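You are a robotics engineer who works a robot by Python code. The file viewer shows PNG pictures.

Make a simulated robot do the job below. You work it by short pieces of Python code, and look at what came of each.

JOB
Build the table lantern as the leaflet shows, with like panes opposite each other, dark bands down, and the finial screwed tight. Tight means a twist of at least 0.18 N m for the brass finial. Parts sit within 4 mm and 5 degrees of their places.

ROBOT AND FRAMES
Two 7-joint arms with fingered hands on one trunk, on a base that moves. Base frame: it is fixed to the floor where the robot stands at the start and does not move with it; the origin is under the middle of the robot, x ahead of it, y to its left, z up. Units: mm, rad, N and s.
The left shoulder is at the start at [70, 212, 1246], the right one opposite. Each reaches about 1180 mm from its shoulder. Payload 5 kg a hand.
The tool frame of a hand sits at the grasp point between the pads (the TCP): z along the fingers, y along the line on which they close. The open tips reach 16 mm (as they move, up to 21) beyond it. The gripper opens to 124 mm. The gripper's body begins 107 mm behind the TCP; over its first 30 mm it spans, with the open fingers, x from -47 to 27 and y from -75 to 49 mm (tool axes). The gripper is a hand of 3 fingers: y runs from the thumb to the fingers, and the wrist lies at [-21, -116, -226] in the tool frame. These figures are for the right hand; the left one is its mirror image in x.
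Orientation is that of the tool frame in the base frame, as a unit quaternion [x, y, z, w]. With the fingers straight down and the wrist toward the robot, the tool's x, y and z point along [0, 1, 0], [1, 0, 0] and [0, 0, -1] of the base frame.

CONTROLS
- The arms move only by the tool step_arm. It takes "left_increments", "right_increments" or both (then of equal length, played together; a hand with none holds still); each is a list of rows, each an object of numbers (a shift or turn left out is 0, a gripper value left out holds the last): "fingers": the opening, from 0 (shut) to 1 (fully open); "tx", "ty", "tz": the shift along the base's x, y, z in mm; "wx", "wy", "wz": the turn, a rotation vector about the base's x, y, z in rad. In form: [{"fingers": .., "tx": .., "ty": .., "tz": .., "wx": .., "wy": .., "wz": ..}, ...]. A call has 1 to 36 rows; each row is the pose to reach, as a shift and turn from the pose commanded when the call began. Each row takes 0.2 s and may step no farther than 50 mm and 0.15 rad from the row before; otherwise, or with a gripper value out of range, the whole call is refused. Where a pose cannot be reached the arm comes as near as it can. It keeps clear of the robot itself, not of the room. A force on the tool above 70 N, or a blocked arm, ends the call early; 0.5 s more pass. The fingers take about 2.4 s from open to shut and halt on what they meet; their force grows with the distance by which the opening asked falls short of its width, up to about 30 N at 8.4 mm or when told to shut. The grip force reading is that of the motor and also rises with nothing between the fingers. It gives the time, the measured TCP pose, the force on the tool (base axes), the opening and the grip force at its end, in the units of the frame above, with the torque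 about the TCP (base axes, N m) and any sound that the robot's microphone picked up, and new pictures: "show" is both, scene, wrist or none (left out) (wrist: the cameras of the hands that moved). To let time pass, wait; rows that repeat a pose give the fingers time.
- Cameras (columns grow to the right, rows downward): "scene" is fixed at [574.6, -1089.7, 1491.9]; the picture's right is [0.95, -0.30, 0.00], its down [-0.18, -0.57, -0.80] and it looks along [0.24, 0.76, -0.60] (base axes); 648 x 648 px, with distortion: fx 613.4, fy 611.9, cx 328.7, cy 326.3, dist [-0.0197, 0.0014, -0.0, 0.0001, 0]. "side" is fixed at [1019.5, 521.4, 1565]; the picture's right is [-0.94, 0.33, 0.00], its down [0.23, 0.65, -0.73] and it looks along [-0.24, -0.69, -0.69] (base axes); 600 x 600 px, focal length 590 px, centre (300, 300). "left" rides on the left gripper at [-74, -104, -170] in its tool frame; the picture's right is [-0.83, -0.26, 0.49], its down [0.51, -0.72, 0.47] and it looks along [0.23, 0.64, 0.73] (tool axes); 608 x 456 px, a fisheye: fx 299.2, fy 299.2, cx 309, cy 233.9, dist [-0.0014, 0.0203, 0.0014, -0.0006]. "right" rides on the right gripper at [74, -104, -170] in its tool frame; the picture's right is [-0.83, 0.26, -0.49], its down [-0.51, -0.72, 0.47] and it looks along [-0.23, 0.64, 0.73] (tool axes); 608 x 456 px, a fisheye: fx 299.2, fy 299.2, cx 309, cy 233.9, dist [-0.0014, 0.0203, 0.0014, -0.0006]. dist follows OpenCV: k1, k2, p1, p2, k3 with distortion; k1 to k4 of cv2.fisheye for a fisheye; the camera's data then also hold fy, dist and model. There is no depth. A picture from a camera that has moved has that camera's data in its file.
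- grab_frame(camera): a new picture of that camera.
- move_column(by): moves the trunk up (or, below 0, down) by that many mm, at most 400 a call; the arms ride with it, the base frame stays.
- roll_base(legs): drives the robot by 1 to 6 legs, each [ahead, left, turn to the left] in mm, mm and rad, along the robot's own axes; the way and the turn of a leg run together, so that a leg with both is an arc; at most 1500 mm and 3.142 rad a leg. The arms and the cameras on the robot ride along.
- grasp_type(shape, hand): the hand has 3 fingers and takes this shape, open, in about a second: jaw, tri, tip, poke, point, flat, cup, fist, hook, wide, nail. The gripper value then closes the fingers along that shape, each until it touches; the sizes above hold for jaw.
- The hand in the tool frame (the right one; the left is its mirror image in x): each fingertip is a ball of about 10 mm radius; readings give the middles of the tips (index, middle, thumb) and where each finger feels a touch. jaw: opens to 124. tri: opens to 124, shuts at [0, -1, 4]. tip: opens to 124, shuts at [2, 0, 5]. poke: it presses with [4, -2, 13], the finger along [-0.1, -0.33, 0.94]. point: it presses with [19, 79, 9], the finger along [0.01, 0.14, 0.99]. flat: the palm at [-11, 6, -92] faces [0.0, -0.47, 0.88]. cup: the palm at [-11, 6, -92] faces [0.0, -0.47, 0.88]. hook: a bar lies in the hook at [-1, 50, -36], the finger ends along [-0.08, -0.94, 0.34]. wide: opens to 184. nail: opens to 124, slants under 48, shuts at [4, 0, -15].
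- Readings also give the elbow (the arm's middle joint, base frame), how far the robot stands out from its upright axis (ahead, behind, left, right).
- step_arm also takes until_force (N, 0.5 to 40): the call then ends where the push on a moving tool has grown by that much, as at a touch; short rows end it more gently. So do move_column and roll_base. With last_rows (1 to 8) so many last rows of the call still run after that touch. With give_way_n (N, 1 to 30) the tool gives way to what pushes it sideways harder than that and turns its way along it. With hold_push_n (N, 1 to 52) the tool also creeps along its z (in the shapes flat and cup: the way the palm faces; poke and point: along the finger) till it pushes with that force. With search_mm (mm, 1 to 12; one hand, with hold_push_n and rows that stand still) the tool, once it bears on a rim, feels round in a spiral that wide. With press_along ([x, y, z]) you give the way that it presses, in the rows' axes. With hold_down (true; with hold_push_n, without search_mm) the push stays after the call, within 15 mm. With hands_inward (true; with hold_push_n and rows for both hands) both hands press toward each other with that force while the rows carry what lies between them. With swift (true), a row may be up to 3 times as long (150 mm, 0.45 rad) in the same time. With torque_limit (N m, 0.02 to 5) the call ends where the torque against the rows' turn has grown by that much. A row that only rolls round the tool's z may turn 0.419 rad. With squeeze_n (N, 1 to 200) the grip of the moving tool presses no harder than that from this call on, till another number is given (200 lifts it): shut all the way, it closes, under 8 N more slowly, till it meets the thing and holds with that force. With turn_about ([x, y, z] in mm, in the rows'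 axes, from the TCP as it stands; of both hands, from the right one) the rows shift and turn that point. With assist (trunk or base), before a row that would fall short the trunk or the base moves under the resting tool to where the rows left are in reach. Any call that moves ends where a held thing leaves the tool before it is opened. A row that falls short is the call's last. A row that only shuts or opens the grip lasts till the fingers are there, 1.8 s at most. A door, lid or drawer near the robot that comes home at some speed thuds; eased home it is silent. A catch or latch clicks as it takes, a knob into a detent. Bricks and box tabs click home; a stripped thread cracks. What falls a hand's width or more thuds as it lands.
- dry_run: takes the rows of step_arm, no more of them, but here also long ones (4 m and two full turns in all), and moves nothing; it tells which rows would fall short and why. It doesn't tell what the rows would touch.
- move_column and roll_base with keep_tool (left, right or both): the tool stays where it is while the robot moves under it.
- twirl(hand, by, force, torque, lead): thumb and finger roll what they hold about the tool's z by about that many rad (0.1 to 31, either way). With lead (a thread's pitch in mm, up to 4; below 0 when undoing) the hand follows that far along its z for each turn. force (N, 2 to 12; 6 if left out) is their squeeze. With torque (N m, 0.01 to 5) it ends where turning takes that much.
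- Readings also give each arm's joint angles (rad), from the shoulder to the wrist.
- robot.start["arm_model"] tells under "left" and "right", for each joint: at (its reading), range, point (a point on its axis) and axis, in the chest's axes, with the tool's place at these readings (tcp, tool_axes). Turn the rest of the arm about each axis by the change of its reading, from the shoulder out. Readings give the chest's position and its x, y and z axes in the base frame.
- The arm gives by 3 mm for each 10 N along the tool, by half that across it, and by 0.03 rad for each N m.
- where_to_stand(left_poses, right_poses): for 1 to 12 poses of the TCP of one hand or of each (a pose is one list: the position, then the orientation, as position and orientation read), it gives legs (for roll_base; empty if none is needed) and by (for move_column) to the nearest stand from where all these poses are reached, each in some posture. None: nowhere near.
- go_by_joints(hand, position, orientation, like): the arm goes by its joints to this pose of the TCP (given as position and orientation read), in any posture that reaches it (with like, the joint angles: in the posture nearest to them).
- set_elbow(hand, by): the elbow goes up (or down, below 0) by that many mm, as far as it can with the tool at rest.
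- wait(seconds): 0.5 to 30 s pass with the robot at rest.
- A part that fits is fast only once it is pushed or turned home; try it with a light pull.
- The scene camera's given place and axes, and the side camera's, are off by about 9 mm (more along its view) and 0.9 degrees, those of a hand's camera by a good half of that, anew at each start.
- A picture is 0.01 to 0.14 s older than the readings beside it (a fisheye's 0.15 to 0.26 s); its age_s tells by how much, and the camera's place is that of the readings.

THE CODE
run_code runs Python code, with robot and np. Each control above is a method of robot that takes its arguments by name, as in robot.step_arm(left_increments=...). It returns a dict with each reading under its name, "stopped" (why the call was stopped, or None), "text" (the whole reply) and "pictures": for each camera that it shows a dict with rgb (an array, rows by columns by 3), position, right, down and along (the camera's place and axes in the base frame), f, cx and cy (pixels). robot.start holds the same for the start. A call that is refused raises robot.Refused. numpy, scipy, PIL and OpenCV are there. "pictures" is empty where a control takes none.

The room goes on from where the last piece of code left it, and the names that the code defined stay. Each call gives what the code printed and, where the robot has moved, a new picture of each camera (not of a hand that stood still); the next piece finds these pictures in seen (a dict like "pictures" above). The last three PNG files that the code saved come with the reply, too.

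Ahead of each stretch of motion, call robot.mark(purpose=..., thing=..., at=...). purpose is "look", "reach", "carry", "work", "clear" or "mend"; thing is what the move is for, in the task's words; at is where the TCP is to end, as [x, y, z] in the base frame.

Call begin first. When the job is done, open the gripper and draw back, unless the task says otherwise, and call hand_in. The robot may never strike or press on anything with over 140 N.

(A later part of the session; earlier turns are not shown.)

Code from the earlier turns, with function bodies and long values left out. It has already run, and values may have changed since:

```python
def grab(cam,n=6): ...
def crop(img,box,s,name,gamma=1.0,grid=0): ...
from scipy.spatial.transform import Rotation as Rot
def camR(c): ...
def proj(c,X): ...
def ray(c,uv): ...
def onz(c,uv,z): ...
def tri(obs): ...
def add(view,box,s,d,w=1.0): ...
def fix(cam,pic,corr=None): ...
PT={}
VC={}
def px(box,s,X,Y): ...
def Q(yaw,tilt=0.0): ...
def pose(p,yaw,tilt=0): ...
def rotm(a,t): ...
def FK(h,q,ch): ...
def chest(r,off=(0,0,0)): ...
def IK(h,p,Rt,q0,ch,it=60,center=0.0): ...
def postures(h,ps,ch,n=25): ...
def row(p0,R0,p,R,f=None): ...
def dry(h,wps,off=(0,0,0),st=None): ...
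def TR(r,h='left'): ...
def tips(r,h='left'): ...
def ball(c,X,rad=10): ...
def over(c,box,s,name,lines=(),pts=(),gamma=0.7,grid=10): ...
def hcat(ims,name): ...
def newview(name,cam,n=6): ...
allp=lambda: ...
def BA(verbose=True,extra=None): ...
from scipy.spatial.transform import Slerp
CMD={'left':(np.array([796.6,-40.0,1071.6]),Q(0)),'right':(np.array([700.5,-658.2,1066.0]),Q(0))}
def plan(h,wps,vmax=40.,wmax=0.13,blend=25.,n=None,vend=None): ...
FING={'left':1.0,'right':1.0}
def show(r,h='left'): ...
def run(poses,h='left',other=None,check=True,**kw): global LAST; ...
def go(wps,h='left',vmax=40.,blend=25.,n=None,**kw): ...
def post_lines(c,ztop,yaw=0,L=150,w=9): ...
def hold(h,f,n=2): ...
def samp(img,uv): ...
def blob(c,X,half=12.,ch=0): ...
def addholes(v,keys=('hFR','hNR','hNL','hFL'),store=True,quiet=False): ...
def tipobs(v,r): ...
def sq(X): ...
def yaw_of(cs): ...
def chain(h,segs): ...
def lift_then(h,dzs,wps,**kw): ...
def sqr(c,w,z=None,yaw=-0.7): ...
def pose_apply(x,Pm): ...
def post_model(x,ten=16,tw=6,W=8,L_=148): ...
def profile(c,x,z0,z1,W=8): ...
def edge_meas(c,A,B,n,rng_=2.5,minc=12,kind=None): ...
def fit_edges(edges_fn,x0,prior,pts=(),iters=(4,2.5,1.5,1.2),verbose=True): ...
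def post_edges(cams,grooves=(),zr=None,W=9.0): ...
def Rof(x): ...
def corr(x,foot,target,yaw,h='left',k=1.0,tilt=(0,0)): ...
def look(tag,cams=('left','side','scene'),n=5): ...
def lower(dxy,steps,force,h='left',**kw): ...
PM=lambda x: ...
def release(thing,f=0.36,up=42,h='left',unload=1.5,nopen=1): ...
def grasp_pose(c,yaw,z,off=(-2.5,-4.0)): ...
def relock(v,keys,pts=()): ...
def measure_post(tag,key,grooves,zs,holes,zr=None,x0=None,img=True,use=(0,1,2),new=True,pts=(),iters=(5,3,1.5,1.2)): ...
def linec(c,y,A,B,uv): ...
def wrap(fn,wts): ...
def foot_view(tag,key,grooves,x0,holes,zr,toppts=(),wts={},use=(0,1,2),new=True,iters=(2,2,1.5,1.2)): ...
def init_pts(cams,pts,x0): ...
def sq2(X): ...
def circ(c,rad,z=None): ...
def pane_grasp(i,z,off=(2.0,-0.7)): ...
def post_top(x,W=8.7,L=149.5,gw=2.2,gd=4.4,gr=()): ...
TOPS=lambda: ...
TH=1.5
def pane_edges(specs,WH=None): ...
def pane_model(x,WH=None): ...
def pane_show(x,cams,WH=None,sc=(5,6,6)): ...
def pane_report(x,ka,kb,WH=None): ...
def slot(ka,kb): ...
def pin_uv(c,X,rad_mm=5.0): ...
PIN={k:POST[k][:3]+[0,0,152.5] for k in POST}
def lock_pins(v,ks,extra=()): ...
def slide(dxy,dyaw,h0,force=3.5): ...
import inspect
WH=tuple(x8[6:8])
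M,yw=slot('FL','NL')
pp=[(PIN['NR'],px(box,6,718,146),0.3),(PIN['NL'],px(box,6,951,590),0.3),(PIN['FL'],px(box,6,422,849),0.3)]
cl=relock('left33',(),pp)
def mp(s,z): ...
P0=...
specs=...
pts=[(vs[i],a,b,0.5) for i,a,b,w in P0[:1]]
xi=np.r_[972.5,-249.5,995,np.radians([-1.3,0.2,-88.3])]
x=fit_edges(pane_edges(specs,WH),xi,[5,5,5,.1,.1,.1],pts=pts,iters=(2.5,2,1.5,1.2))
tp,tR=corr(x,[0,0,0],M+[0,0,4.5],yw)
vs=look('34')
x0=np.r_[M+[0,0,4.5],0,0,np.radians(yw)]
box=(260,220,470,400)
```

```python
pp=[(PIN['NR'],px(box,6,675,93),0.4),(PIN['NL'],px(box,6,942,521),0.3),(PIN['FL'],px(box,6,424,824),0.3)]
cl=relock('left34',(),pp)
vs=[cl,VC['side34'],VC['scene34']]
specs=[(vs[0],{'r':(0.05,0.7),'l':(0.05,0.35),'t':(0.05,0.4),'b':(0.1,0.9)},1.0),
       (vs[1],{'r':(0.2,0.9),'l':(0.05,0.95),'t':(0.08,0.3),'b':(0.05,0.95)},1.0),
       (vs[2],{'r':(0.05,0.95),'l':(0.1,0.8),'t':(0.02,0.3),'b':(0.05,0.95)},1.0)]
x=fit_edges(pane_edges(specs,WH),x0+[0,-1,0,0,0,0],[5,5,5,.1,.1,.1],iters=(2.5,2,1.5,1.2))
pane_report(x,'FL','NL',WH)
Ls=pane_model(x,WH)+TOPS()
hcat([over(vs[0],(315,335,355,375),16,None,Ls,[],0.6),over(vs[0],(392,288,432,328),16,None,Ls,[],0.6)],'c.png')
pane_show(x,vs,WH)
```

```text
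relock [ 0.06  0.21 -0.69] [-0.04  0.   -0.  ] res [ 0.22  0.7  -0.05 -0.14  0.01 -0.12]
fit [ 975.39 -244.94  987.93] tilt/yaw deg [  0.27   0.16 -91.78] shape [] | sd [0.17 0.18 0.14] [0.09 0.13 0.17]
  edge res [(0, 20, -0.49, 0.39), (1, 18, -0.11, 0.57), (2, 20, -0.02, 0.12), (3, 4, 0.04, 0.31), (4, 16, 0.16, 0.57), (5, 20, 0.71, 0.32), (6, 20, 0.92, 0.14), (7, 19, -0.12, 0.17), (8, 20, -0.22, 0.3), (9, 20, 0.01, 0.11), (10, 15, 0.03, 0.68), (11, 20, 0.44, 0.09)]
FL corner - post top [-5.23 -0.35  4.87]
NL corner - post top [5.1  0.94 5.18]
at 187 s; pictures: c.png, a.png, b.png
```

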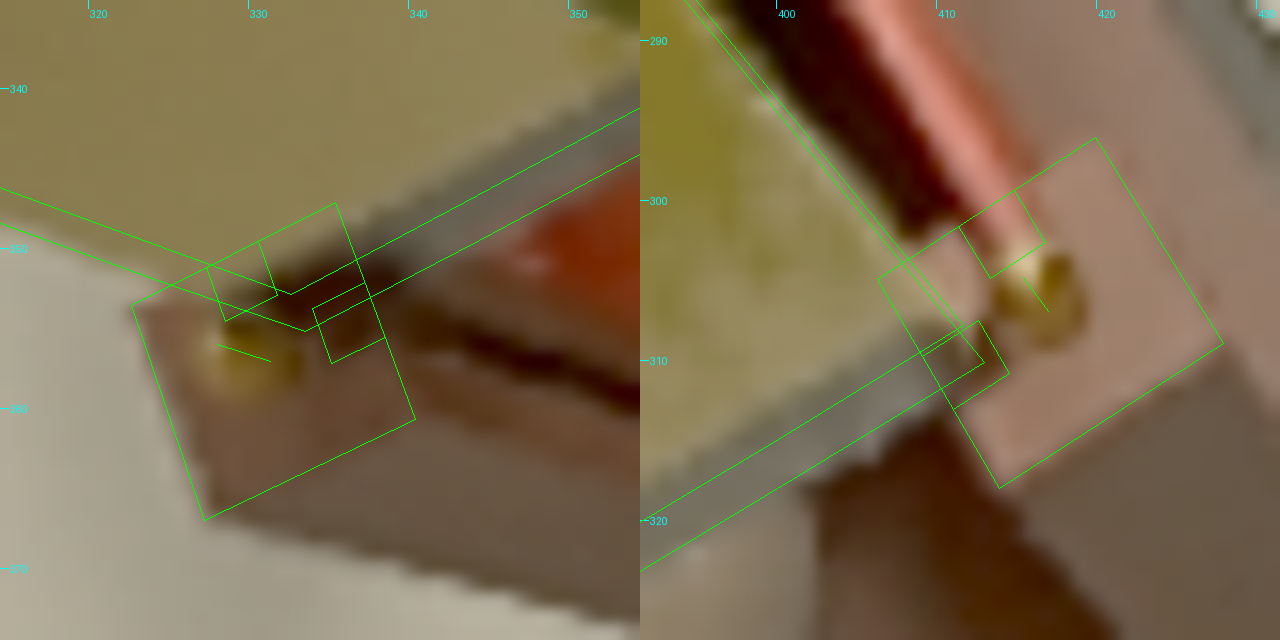

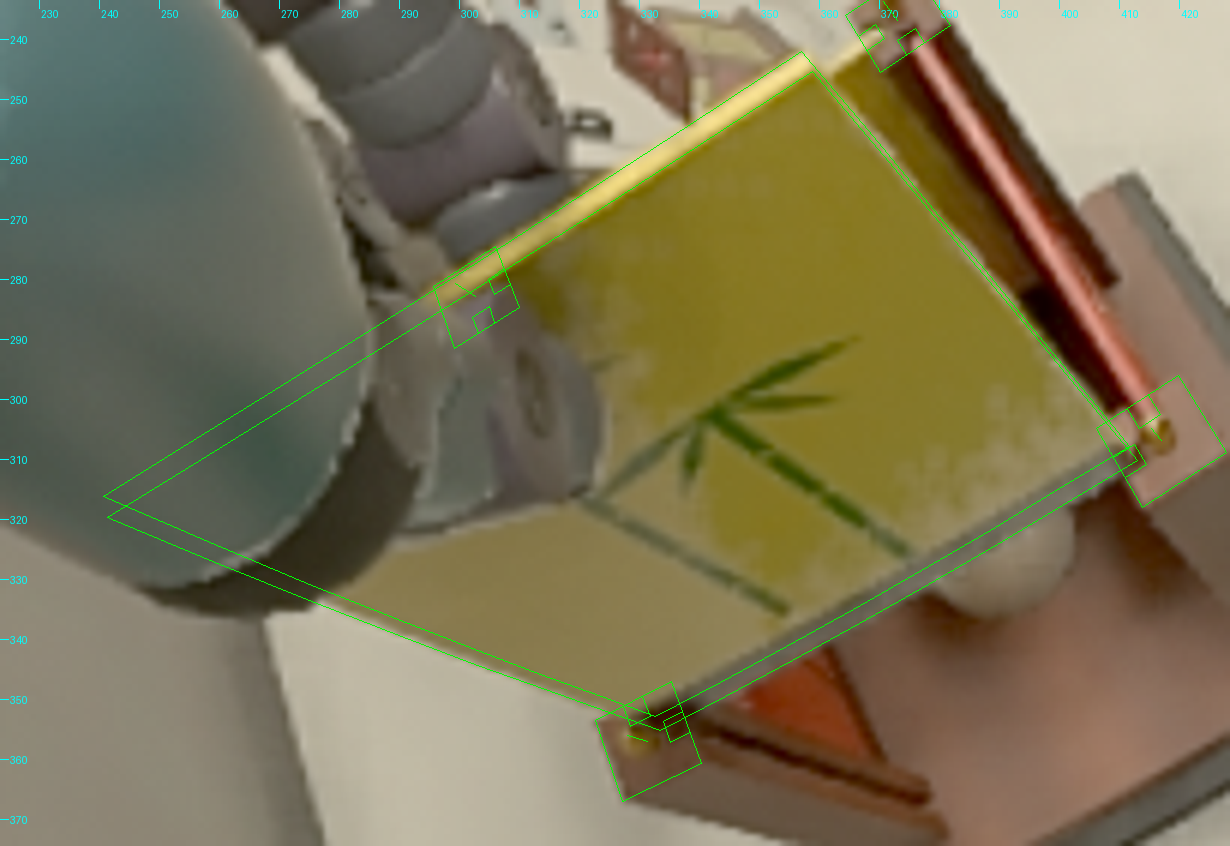

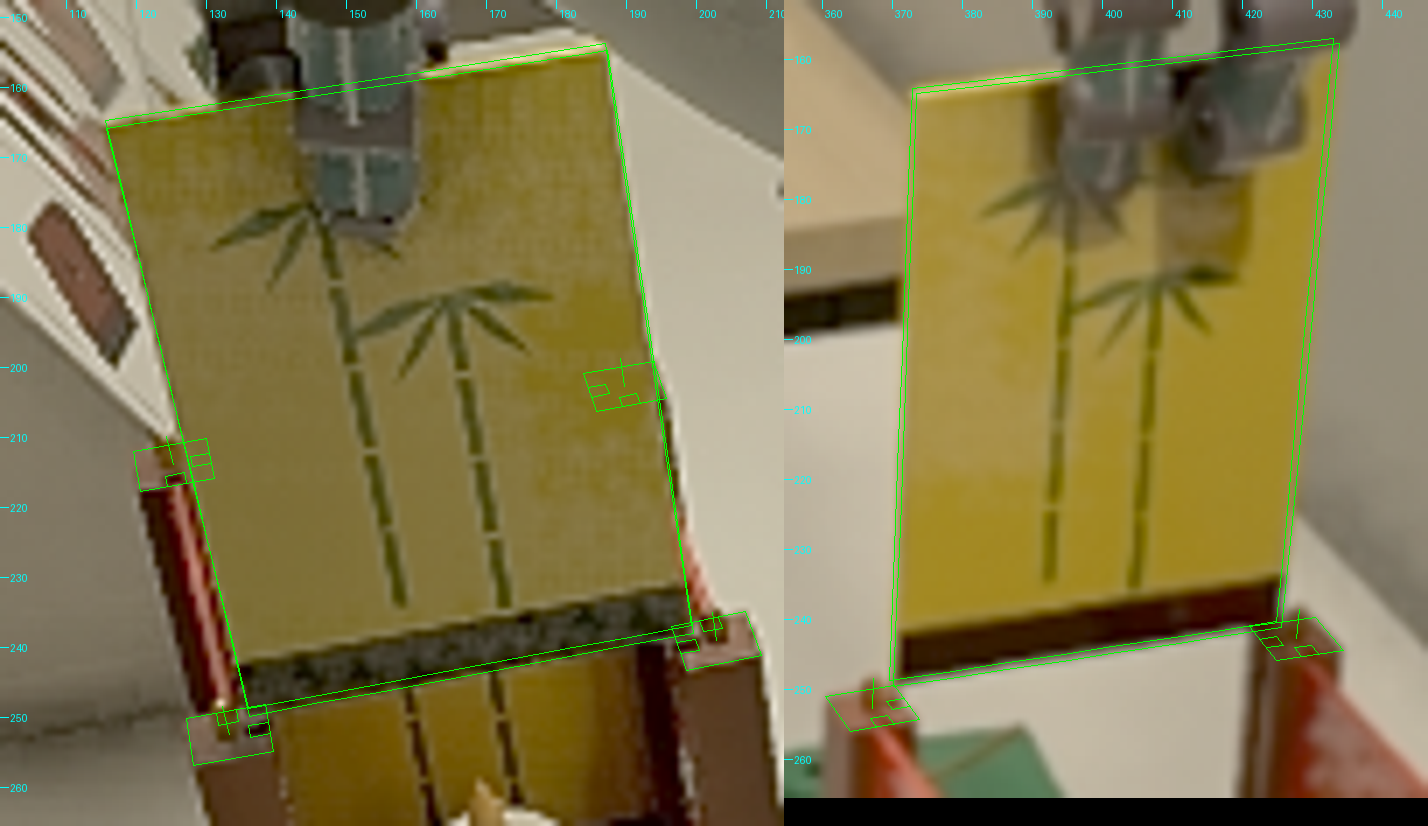

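```python
v=newview('left34b','left',10)
crop(v['rgb'],(320,295,430,370),12,'a.png',0.7,10)
crop(VC['left33']['rgb'],(320,295,430,370),12,'b.png',0.7,10)
```

```text
at 187 s; pictures: a.png, b.png
```

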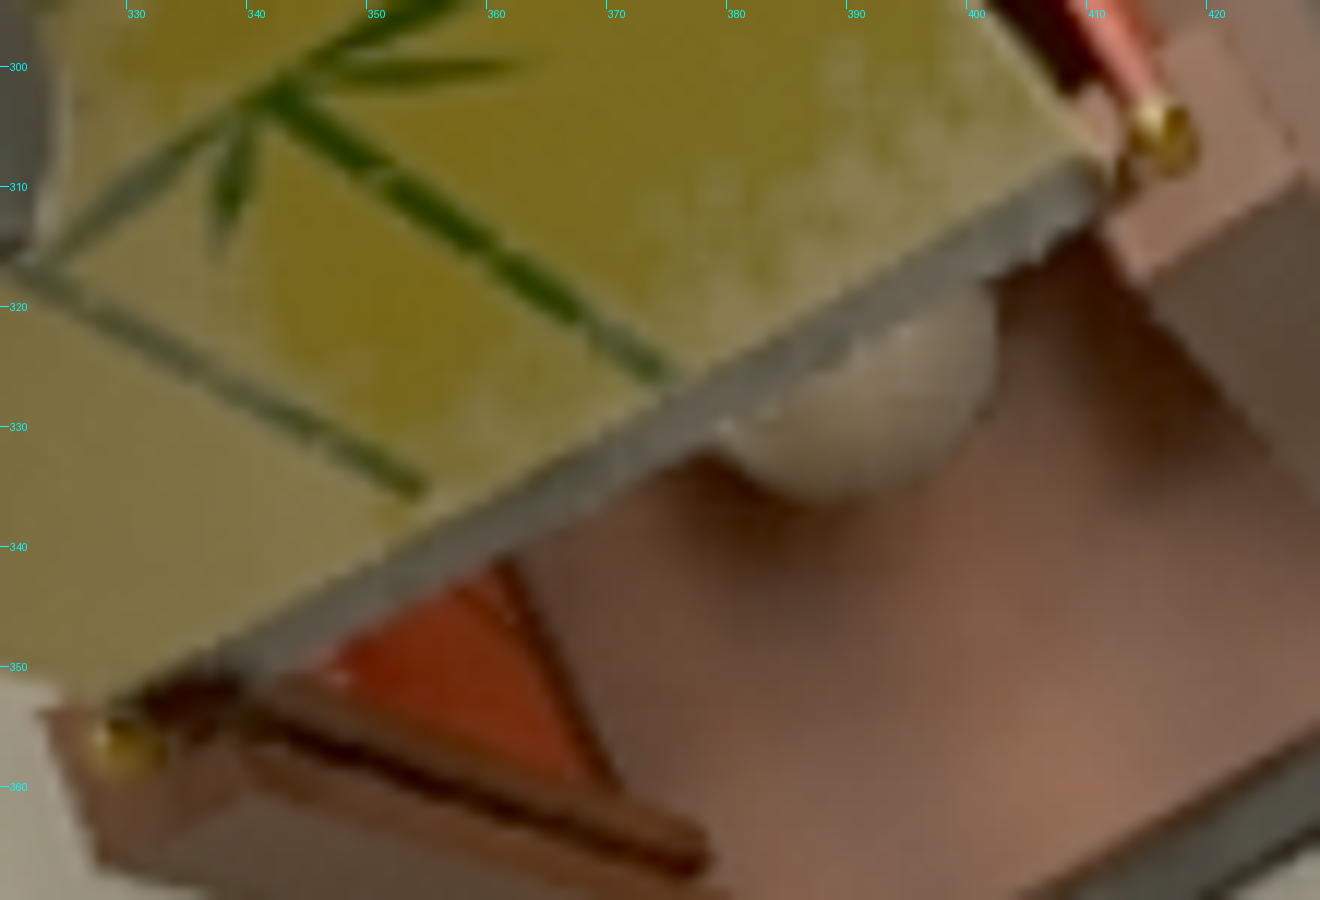

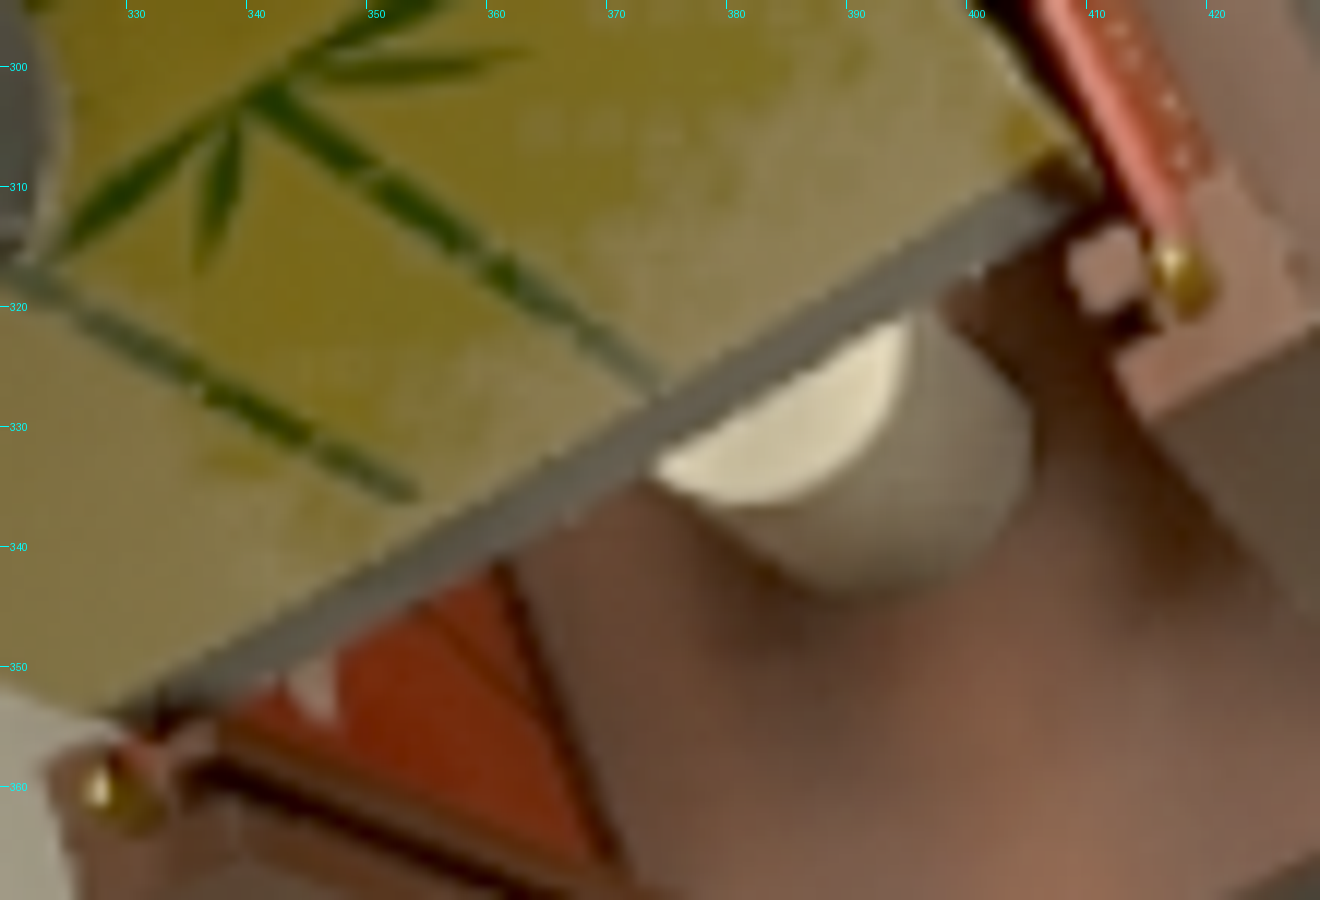

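```python
bx=(320,295,430,370)
for X,Y in [(1075,232),(985,283),(700,448),(500,556),(400,610),(320,655)]:
    u=px(bx,12,X,Y); P=onz(cl,u,x[2]); q=Rof(x).inv().apply(P-x[:3]); print(u,q)
print(TH)
def pe(y,xs):
    E=pane_edges(specs,WH)(y,xs)
    return [(e[0],e[1],e[2],e[3],e[4],None) if e[0] is cl else e for e in E]
x2=fit_edges(pe,x,[5,5,5,.1,.1,.1],iters=(2,1.5,1.2))
pane_report(x2,'FL','NL',WH)
over(cl,bx,12,'a.png',pane_model(x2,WH)+TOPS(),[],0.6)
```

```text
[409.08 313.83] [ -2.63 -44.3   -0.15]
[401.58 318.08] [ -2.35 -35.31  -0.12]
[377.83 331.83] [-2.19 -6.29 -0.03]
[361.17 340.83] [-1.86 14.33  0.03]
[352.83 345.33] [-1.82 24.86  0.07]
[346.17 349.08] [-2.01 33.48  0.09]
1.5
fit [ 975.38 -244.57  987.84] tilt/yaw deg [  0.47   0.16 -91.88] shape [] | sd [0.18 0.14 0.14] [0.08 0.13 0.16]
  edge res [(0, 20, -0.51, 0.36), (1, 18, -0.17, 0.63), (2, 20, -0.01, 0.11), (3, 15, 0.16, 0.31), (4, 17, 0.16, 0.61), (5, 20, 0.72, 0.3), (6, 20, 0.89, 0.13), (7, 19, -0.3, 0.18), (8, 20, -0.28, 0.31), (9, 20, -0.03, 0.12), (10, 17, -0.08, 0.7), (11, 20, 0.37, 0.1)]
FL corner - post top [-5.24 -0.06  4.77]
NL corner - post top [5.09 1.4  5.09]
at 187 s; pictures: a.png
```

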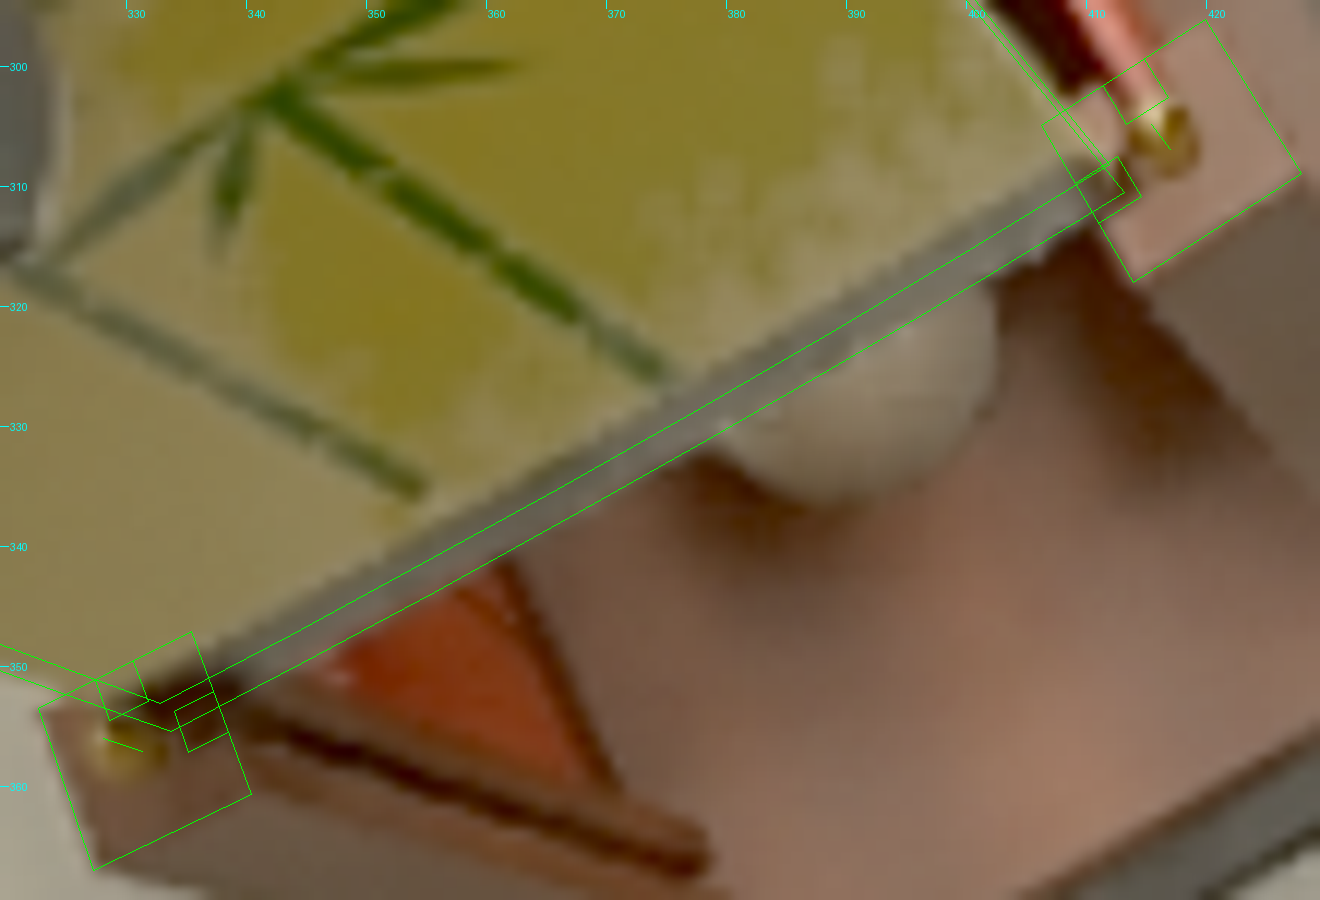

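```python
r=slide((0.0,-0.75),0.95,4.9)
vs=look('35')
hcat([over(vs[1],(110,185,245,350),5,None,TOPS(),[],0.6),over(vs[2],(340,225,475,395),5,None,TOPS(),[],0.6)],'b.png')
```

```text
t 195.8 stopped: stopped in row 25 (left hand): the force on the tool changed by as much as was asked; the commanded pose now lies on the row's line, as far along as the tool got | pos [ 976.2 -245.4  969.8] cmd [ 976.2 -245.4  969.8] rot err [0. 0. 0.] 
   F [-0.9, -0.1, 1.2] T [0.0, 0.03, -0.01] open 0.0 grip 19.8 tips [[-9.0, 7.8, 3.5], [14.8, 7.3, 4.0], [-0.2, -10.3, 3.7]] q [1.869, 0.314, -1.379, 1.147, 1.876, -1.171, -0.922] elbow [673.2, 171.3, 1173.6]
   >> left_touch: [[-9.6, 2.1, 5.0], [14.7, -0.3, 4.2], [0.2, -2.2, 3.7]]
   >> left joints allow a turn about the tool's z of: [1.222, -4.014]
   >> stopped in row 25 (left hand): the force on the tool changed by as much as was asked; the commanded pose now lies on the row's line, as far along as the tool got
down 154.9000000000001 of 154.4
at 196 s; pictures: scene, left, side, b.png
```

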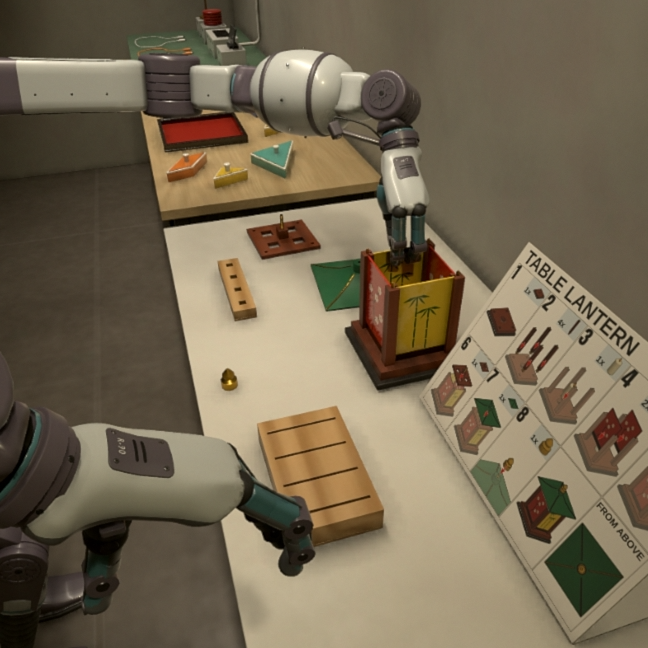

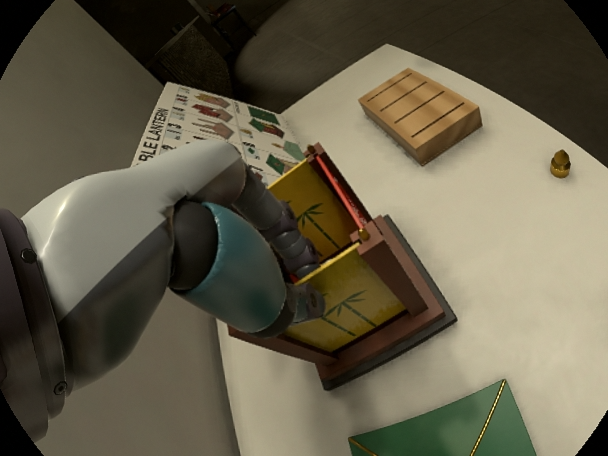

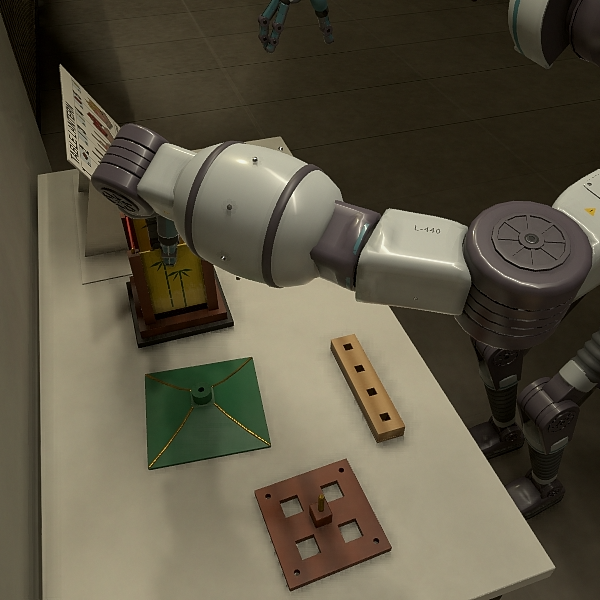

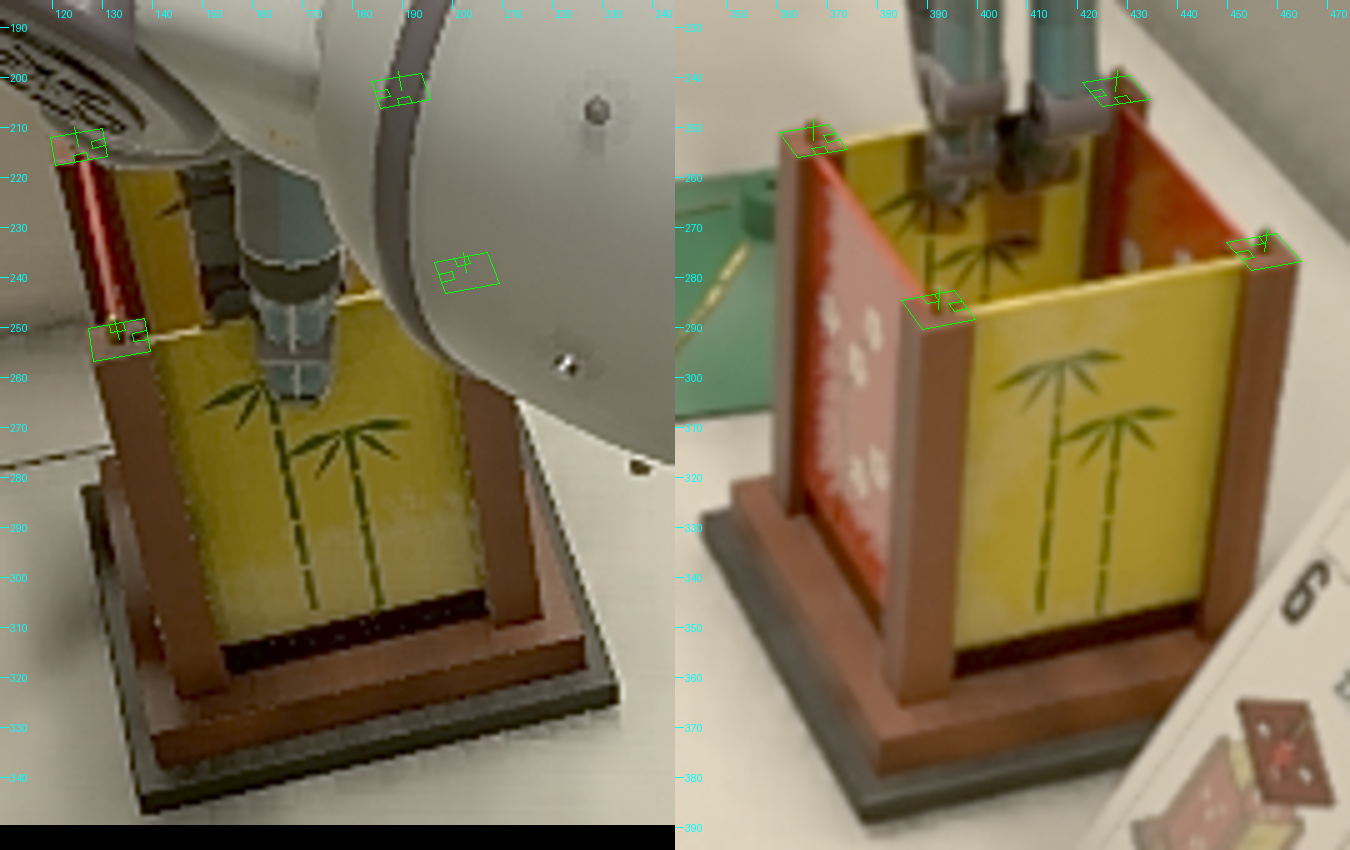

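```python
for k in PT:
    if k[0] in 'prf': print(k,PT[k])
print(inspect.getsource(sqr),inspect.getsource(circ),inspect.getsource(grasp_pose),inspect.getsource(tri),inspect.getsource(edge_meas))
PC=np.mean([PT[k] for k in ('phFR','phFL','phNR','phNL')],0); print(PC)
def plate_model(x,bw=20,bh=19,sh=57,W=140,T=7):
    L=[sqr(np.zeros(3),W,0,0),sqr(np.zeros(3),W,-T,0),sqr(np.zeros(3),bw,0,0),sqr(np.zeros(3),bw,bh,0),circ(np.zeros(3),3,sh),circ(np.zeros(3),3,bh)]
    L+=[circ(np.array([a*55,b*55,0.]),3.25,0) for a in(-1,1) for b in(-1,1)]
    return [pose_apply(x,l) for l in L]
xp=np.r_[PC,0,0,np.radians(2)]
sd,sc=VC['side35'],VC['scene35']
Ls=plate_model(xp)
over(sd,(245,450,400,598),7,'a.png',Ls,[],0.6)
hcat([over(sc,(240,205,325,265),9,None,Ls,[],0.6),crop(sd['rgb'],(295,485,345,535),12,None,0.55,10)],'b.png')
```

```text
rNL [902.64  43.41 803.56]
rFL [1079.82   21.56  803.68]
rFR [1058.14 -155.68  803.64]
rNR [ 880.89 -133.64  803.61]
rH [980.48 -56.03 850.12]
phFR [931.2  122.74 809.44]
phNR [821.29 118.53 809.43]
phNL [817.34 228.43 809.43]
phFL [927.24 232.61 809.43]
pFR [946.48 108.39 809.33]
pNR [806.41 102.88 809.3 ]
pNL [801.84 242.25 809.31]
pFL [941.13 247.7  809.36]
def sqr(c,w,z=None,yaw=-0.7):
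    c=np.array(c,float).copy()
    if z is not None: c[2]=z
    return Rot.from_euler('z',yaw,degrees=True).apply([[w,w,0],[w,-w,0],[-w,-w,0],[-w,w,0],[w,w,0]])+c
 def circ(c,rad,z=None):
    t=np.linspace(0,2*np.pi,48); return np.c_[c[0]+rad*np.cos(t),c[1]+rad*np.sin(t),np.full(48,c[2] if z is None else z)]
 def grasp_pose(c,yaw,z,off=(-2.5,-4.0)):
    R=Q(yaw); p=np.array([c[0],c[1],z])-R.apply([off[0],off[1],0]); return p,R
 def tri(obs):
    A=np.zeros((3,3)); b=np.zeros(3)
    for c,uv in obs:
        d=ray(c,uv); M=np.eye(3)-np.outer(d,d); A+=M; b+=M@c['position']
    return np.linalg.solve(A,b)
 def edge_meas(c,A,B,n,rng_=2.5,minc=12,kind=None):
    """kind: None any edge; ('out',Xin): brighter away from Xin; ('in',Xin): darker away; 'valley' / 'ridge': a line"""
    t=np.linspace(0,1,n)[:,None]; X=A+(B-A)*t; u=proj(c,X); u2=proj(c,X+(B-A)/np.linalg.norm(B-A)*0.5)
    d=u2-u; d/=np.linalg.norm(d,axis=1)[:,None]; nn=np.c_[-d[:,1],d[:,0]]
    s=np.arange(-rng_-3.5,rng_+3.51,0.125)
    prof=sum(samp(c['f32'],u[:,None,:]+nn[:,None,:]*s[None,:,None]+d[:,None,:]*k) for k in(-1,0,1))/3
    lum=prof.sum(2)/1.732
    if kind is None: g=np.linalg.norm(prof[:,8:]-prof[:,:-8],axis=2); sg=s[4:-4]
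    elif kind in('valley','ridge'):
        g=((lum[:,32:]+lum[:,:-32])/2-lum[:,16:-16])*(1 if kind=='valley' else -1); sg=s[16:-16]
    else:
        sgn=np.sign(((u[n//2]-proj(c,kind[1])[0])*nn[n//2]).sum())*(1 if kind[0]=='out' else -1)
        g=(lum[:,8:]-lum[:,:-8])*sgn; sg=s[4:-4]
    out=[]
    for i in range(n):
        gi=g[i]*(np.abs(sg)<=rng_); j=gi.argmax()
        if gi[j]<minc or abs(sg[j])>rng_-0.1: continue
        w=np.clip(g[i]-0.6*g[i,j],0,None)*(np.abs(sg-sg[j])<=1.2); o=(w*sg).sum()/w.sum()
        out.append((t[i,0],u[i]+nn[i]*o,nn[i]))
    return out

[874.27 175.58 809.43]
at 196 s; pictures: a.png, b.png
```

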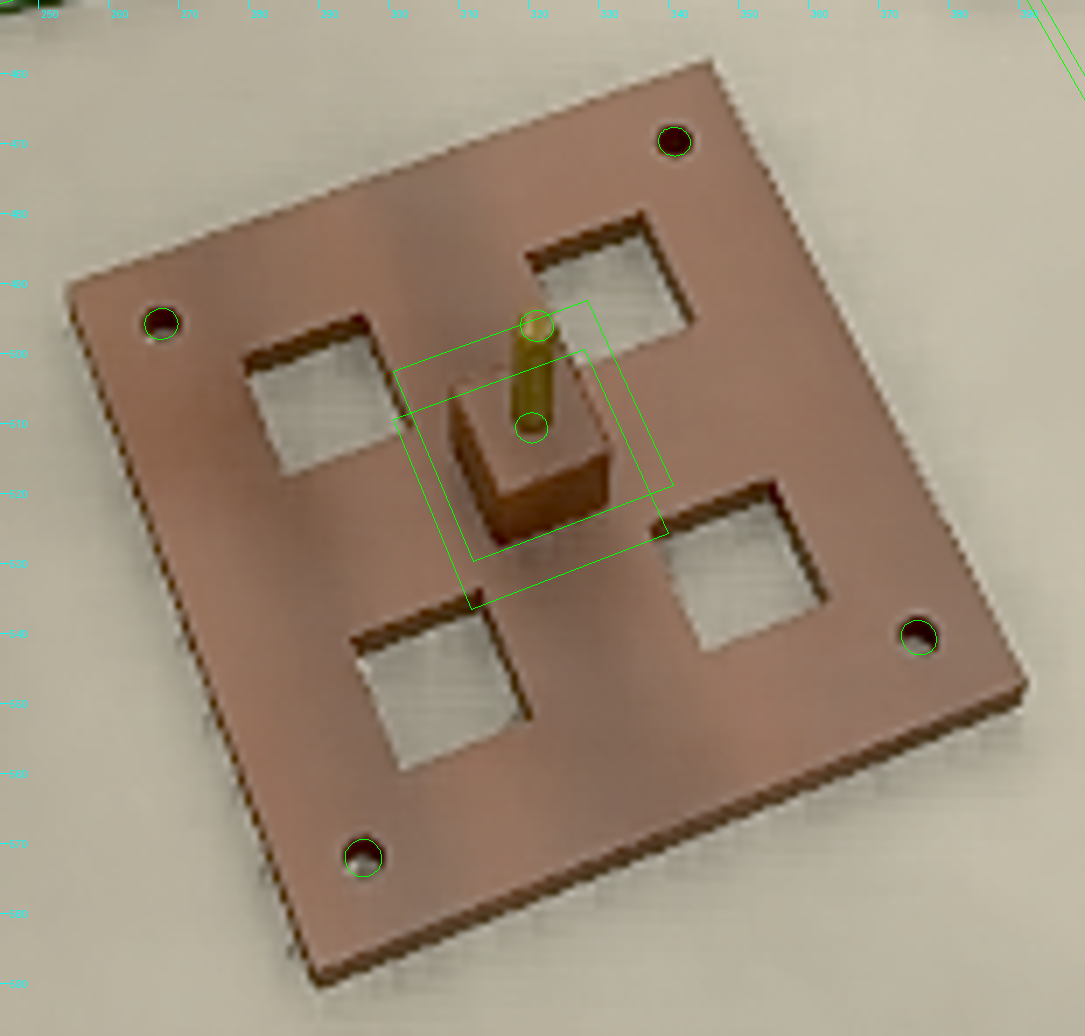

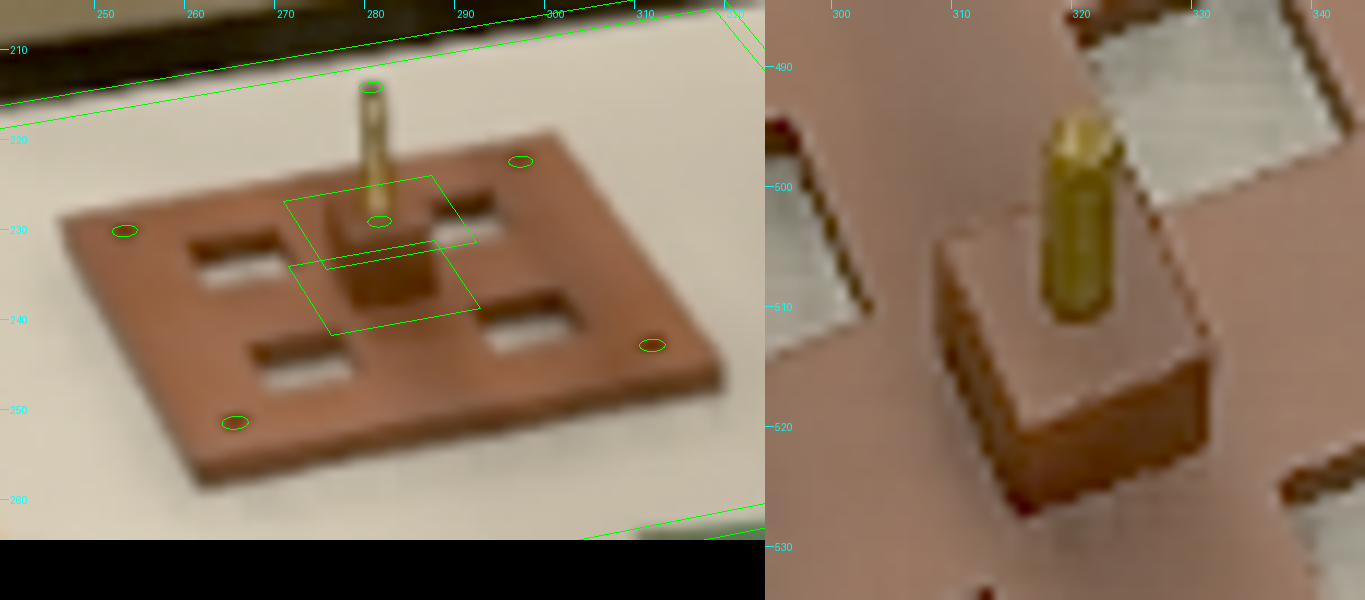

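```python
def plate_model(x,bw=11.2,bh=22,sh=56,W=69.8,T=7,full=True):
    Z=np.zeros(3)
    def dense(c): return np.vstack([np.linspace(a,b,10) for a,b in zip(c[:-1],c[1:])])
    L=[dense(sqr(Z,W,0,0)),dense(sqr(Z,W,-T,0)),sqr(Z,bw,0,0),sqr(Z,bw,bh,0),circ(Z,4,sh),circ(Z,4,bh)]
    L+=[circ(np.array([a*55,b*55,0.]),3.25,0) for a in(-1,1) for b in(-1,1)]
    L+=[sqr(np.array([a*30,b*30,0.]),12.5,0,0) for a in(-1,1) for b in(-1,1)]
    return [pose_apply(x,l) for l in L]
Ls=plate_model(xp)
over(sd,(245,450,400,598),7,'a.png',Ls,[],0.6)
hcat([over(sc,(240,205,325,265),9,None,Ls,[],0.6),over(sd,(295,485,345,535),12,None,Ls,[],0.55)],'b.png')
gp,gR=grasp_pose(PC,2.1,825,(-2.3,-2.5)); print(gp)
p,R=CMD['left']
ps=plan('left',[(p+[0,0,55],R),(gp+[0,0,130],gR),(gp,gR)],vmax=100,wmax=0.3)
print(robot.dry_run(left_increments=[row(p,R,a,b,None) for a,b,_ in ps])['text'])
```

```text
[876.68 177.97 825.  ]
every row is in reach
left fingertips at the last pose, as now bent (base frame): [[885.0, 169.0, 821.0], [883.0, 193.0, 821.0], [867.0, 178.0, 822.0]]
at 196 s; pictures: scene, side, a.png, b.png
```

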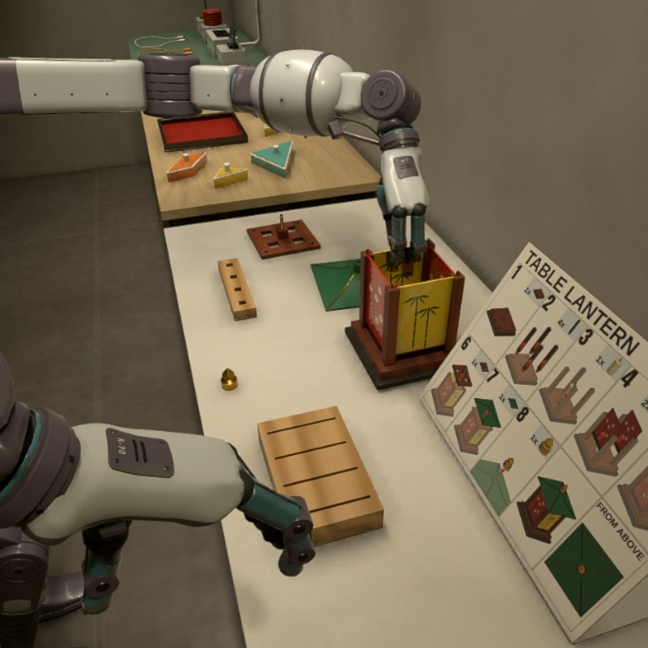

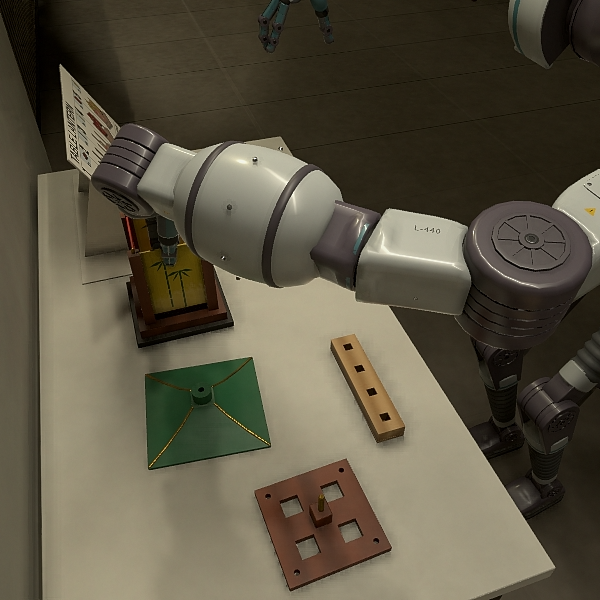

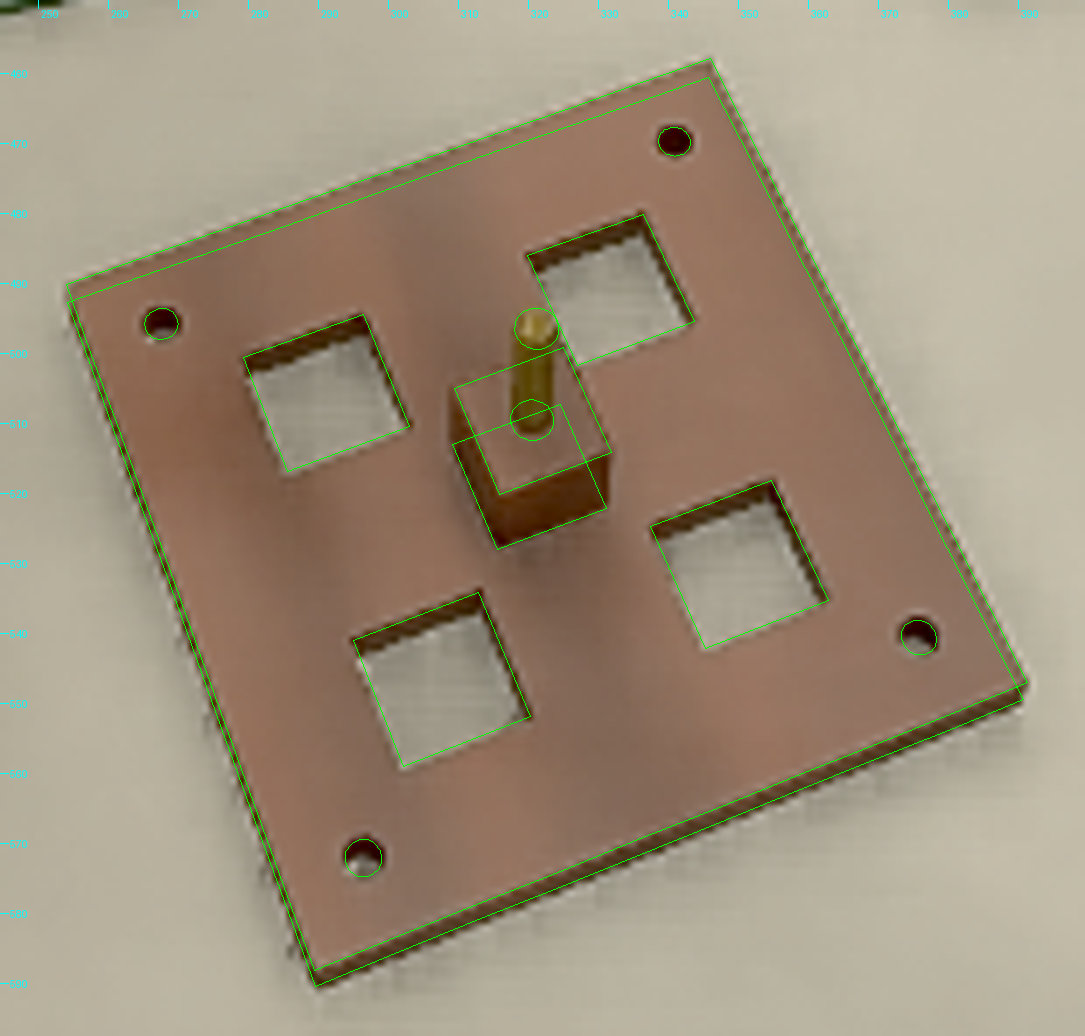

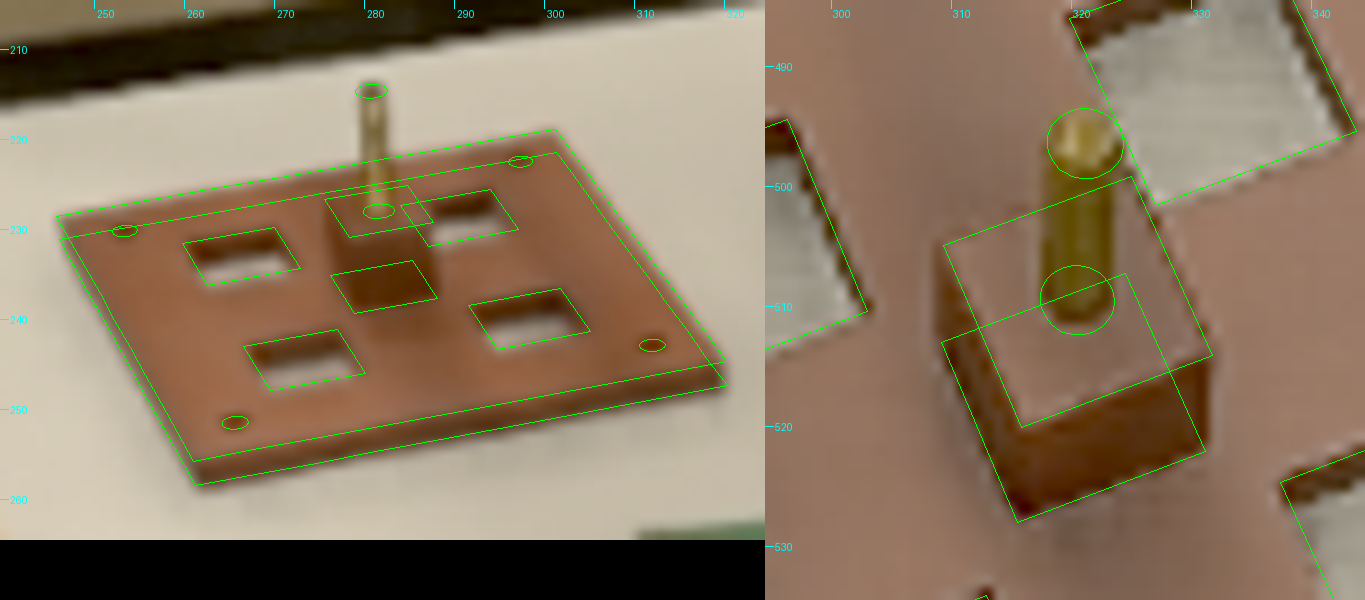

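```python
r=release('second yellow pane',f=0.16,up=52,unload=0.5)
gp,gR=grasp_pose(PC,2.1,827,(-2.3,-2.5))
robot.mark(purpose='reach',thing='top plate',at=list(map(float,gp)))
p,R=CMD['left']
Rm=Slerp([0,1],Rot.concatenate([R,gR]))
r=go([(p+[-10,45,10],Rm(0.1),0.25),(gp+[10,-45,125],Rm(0.92),0.9),(gp+[0,0,80],gR,1.0)])
r=robot.grasp_type(shape='tip',hand='left'); LAST=r; FING['left']=1.0; show(r,'left')
vs=look('36')
over(vs[0],(200,200,480,456),4,'a.png',plate_model(xp),[],0.6)
hcat([over(vs[1],(110,185,245,350),5,None,TOPS(),[],0.6),over(vs[2],(340,225,475,395),5,None,TOPS(),[],0.6)],'b.png')
```

```text
t 198.4 stopped: None | pos [ 976.  -245.5 1022.3] cmd [ 976.2 -245.4 1021.8] rot err [ 0.11 -0.12 -0.11] 
   F [0.1, 0.2, 0.1] T [-0.03, -0.01, 0.02] open 17.8 grip 0.1 tips [[-7.8, 20.5, 5.5], [14.8, 19.5, 5.1], [-0.2, -20.9, 3.7]] q [1.915, 0.316, -1.342, 1.161, 1.878, -1.225, -0.881] elbow [672.8, 175.5, 1195.6]
   >> left joints allow a turn about the tool's z of: [1.222, -4.014]
t 202.1 stopped: None | pos [876.4 178.4 906.9] cmd [876.68 177.97 907.  ] rot err [ 0.01 -0.32 -0.32] 
   F [0.3, 0.6, -0.5] T [-0.01, -0.01, -0.01] open 89.3 grip 0.0 tips [[-8.6, 54.8, 5.0], [15.3, 54.4, 4.9], [0.1, -55.2, 4.1]] q [1.822, 1.168, -1.552, 1.958, 0.874, -1.033, 1.019] elbow [426.8, 484.3, 1196.2]
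   >> left joints allow a turn about the tool's z of: [3.665, -2.094]
t 203.1 stopped: None | pos [876.4 178.2 907.2] cmd [876.68 177.97 907.  ] rot err [-0.08 -0.24 -0.48] 
   F [-0.1, 0.1, -0.9] T [-0.02, 0.0, 0.0] open 118.0 grip 0.0 tips [[-2.1, 71.5, 3.2], [14.0, -3.1, -53.6], [0.0, -73.2, 2.1]] q [1.822, 1.168, -1.552, 1.958, 0.874, -1.033, 1.019] elbow [430.7, 486.6, 1194.8]
at 203 s; pictures: scene, left, side, a.png, b.png
```

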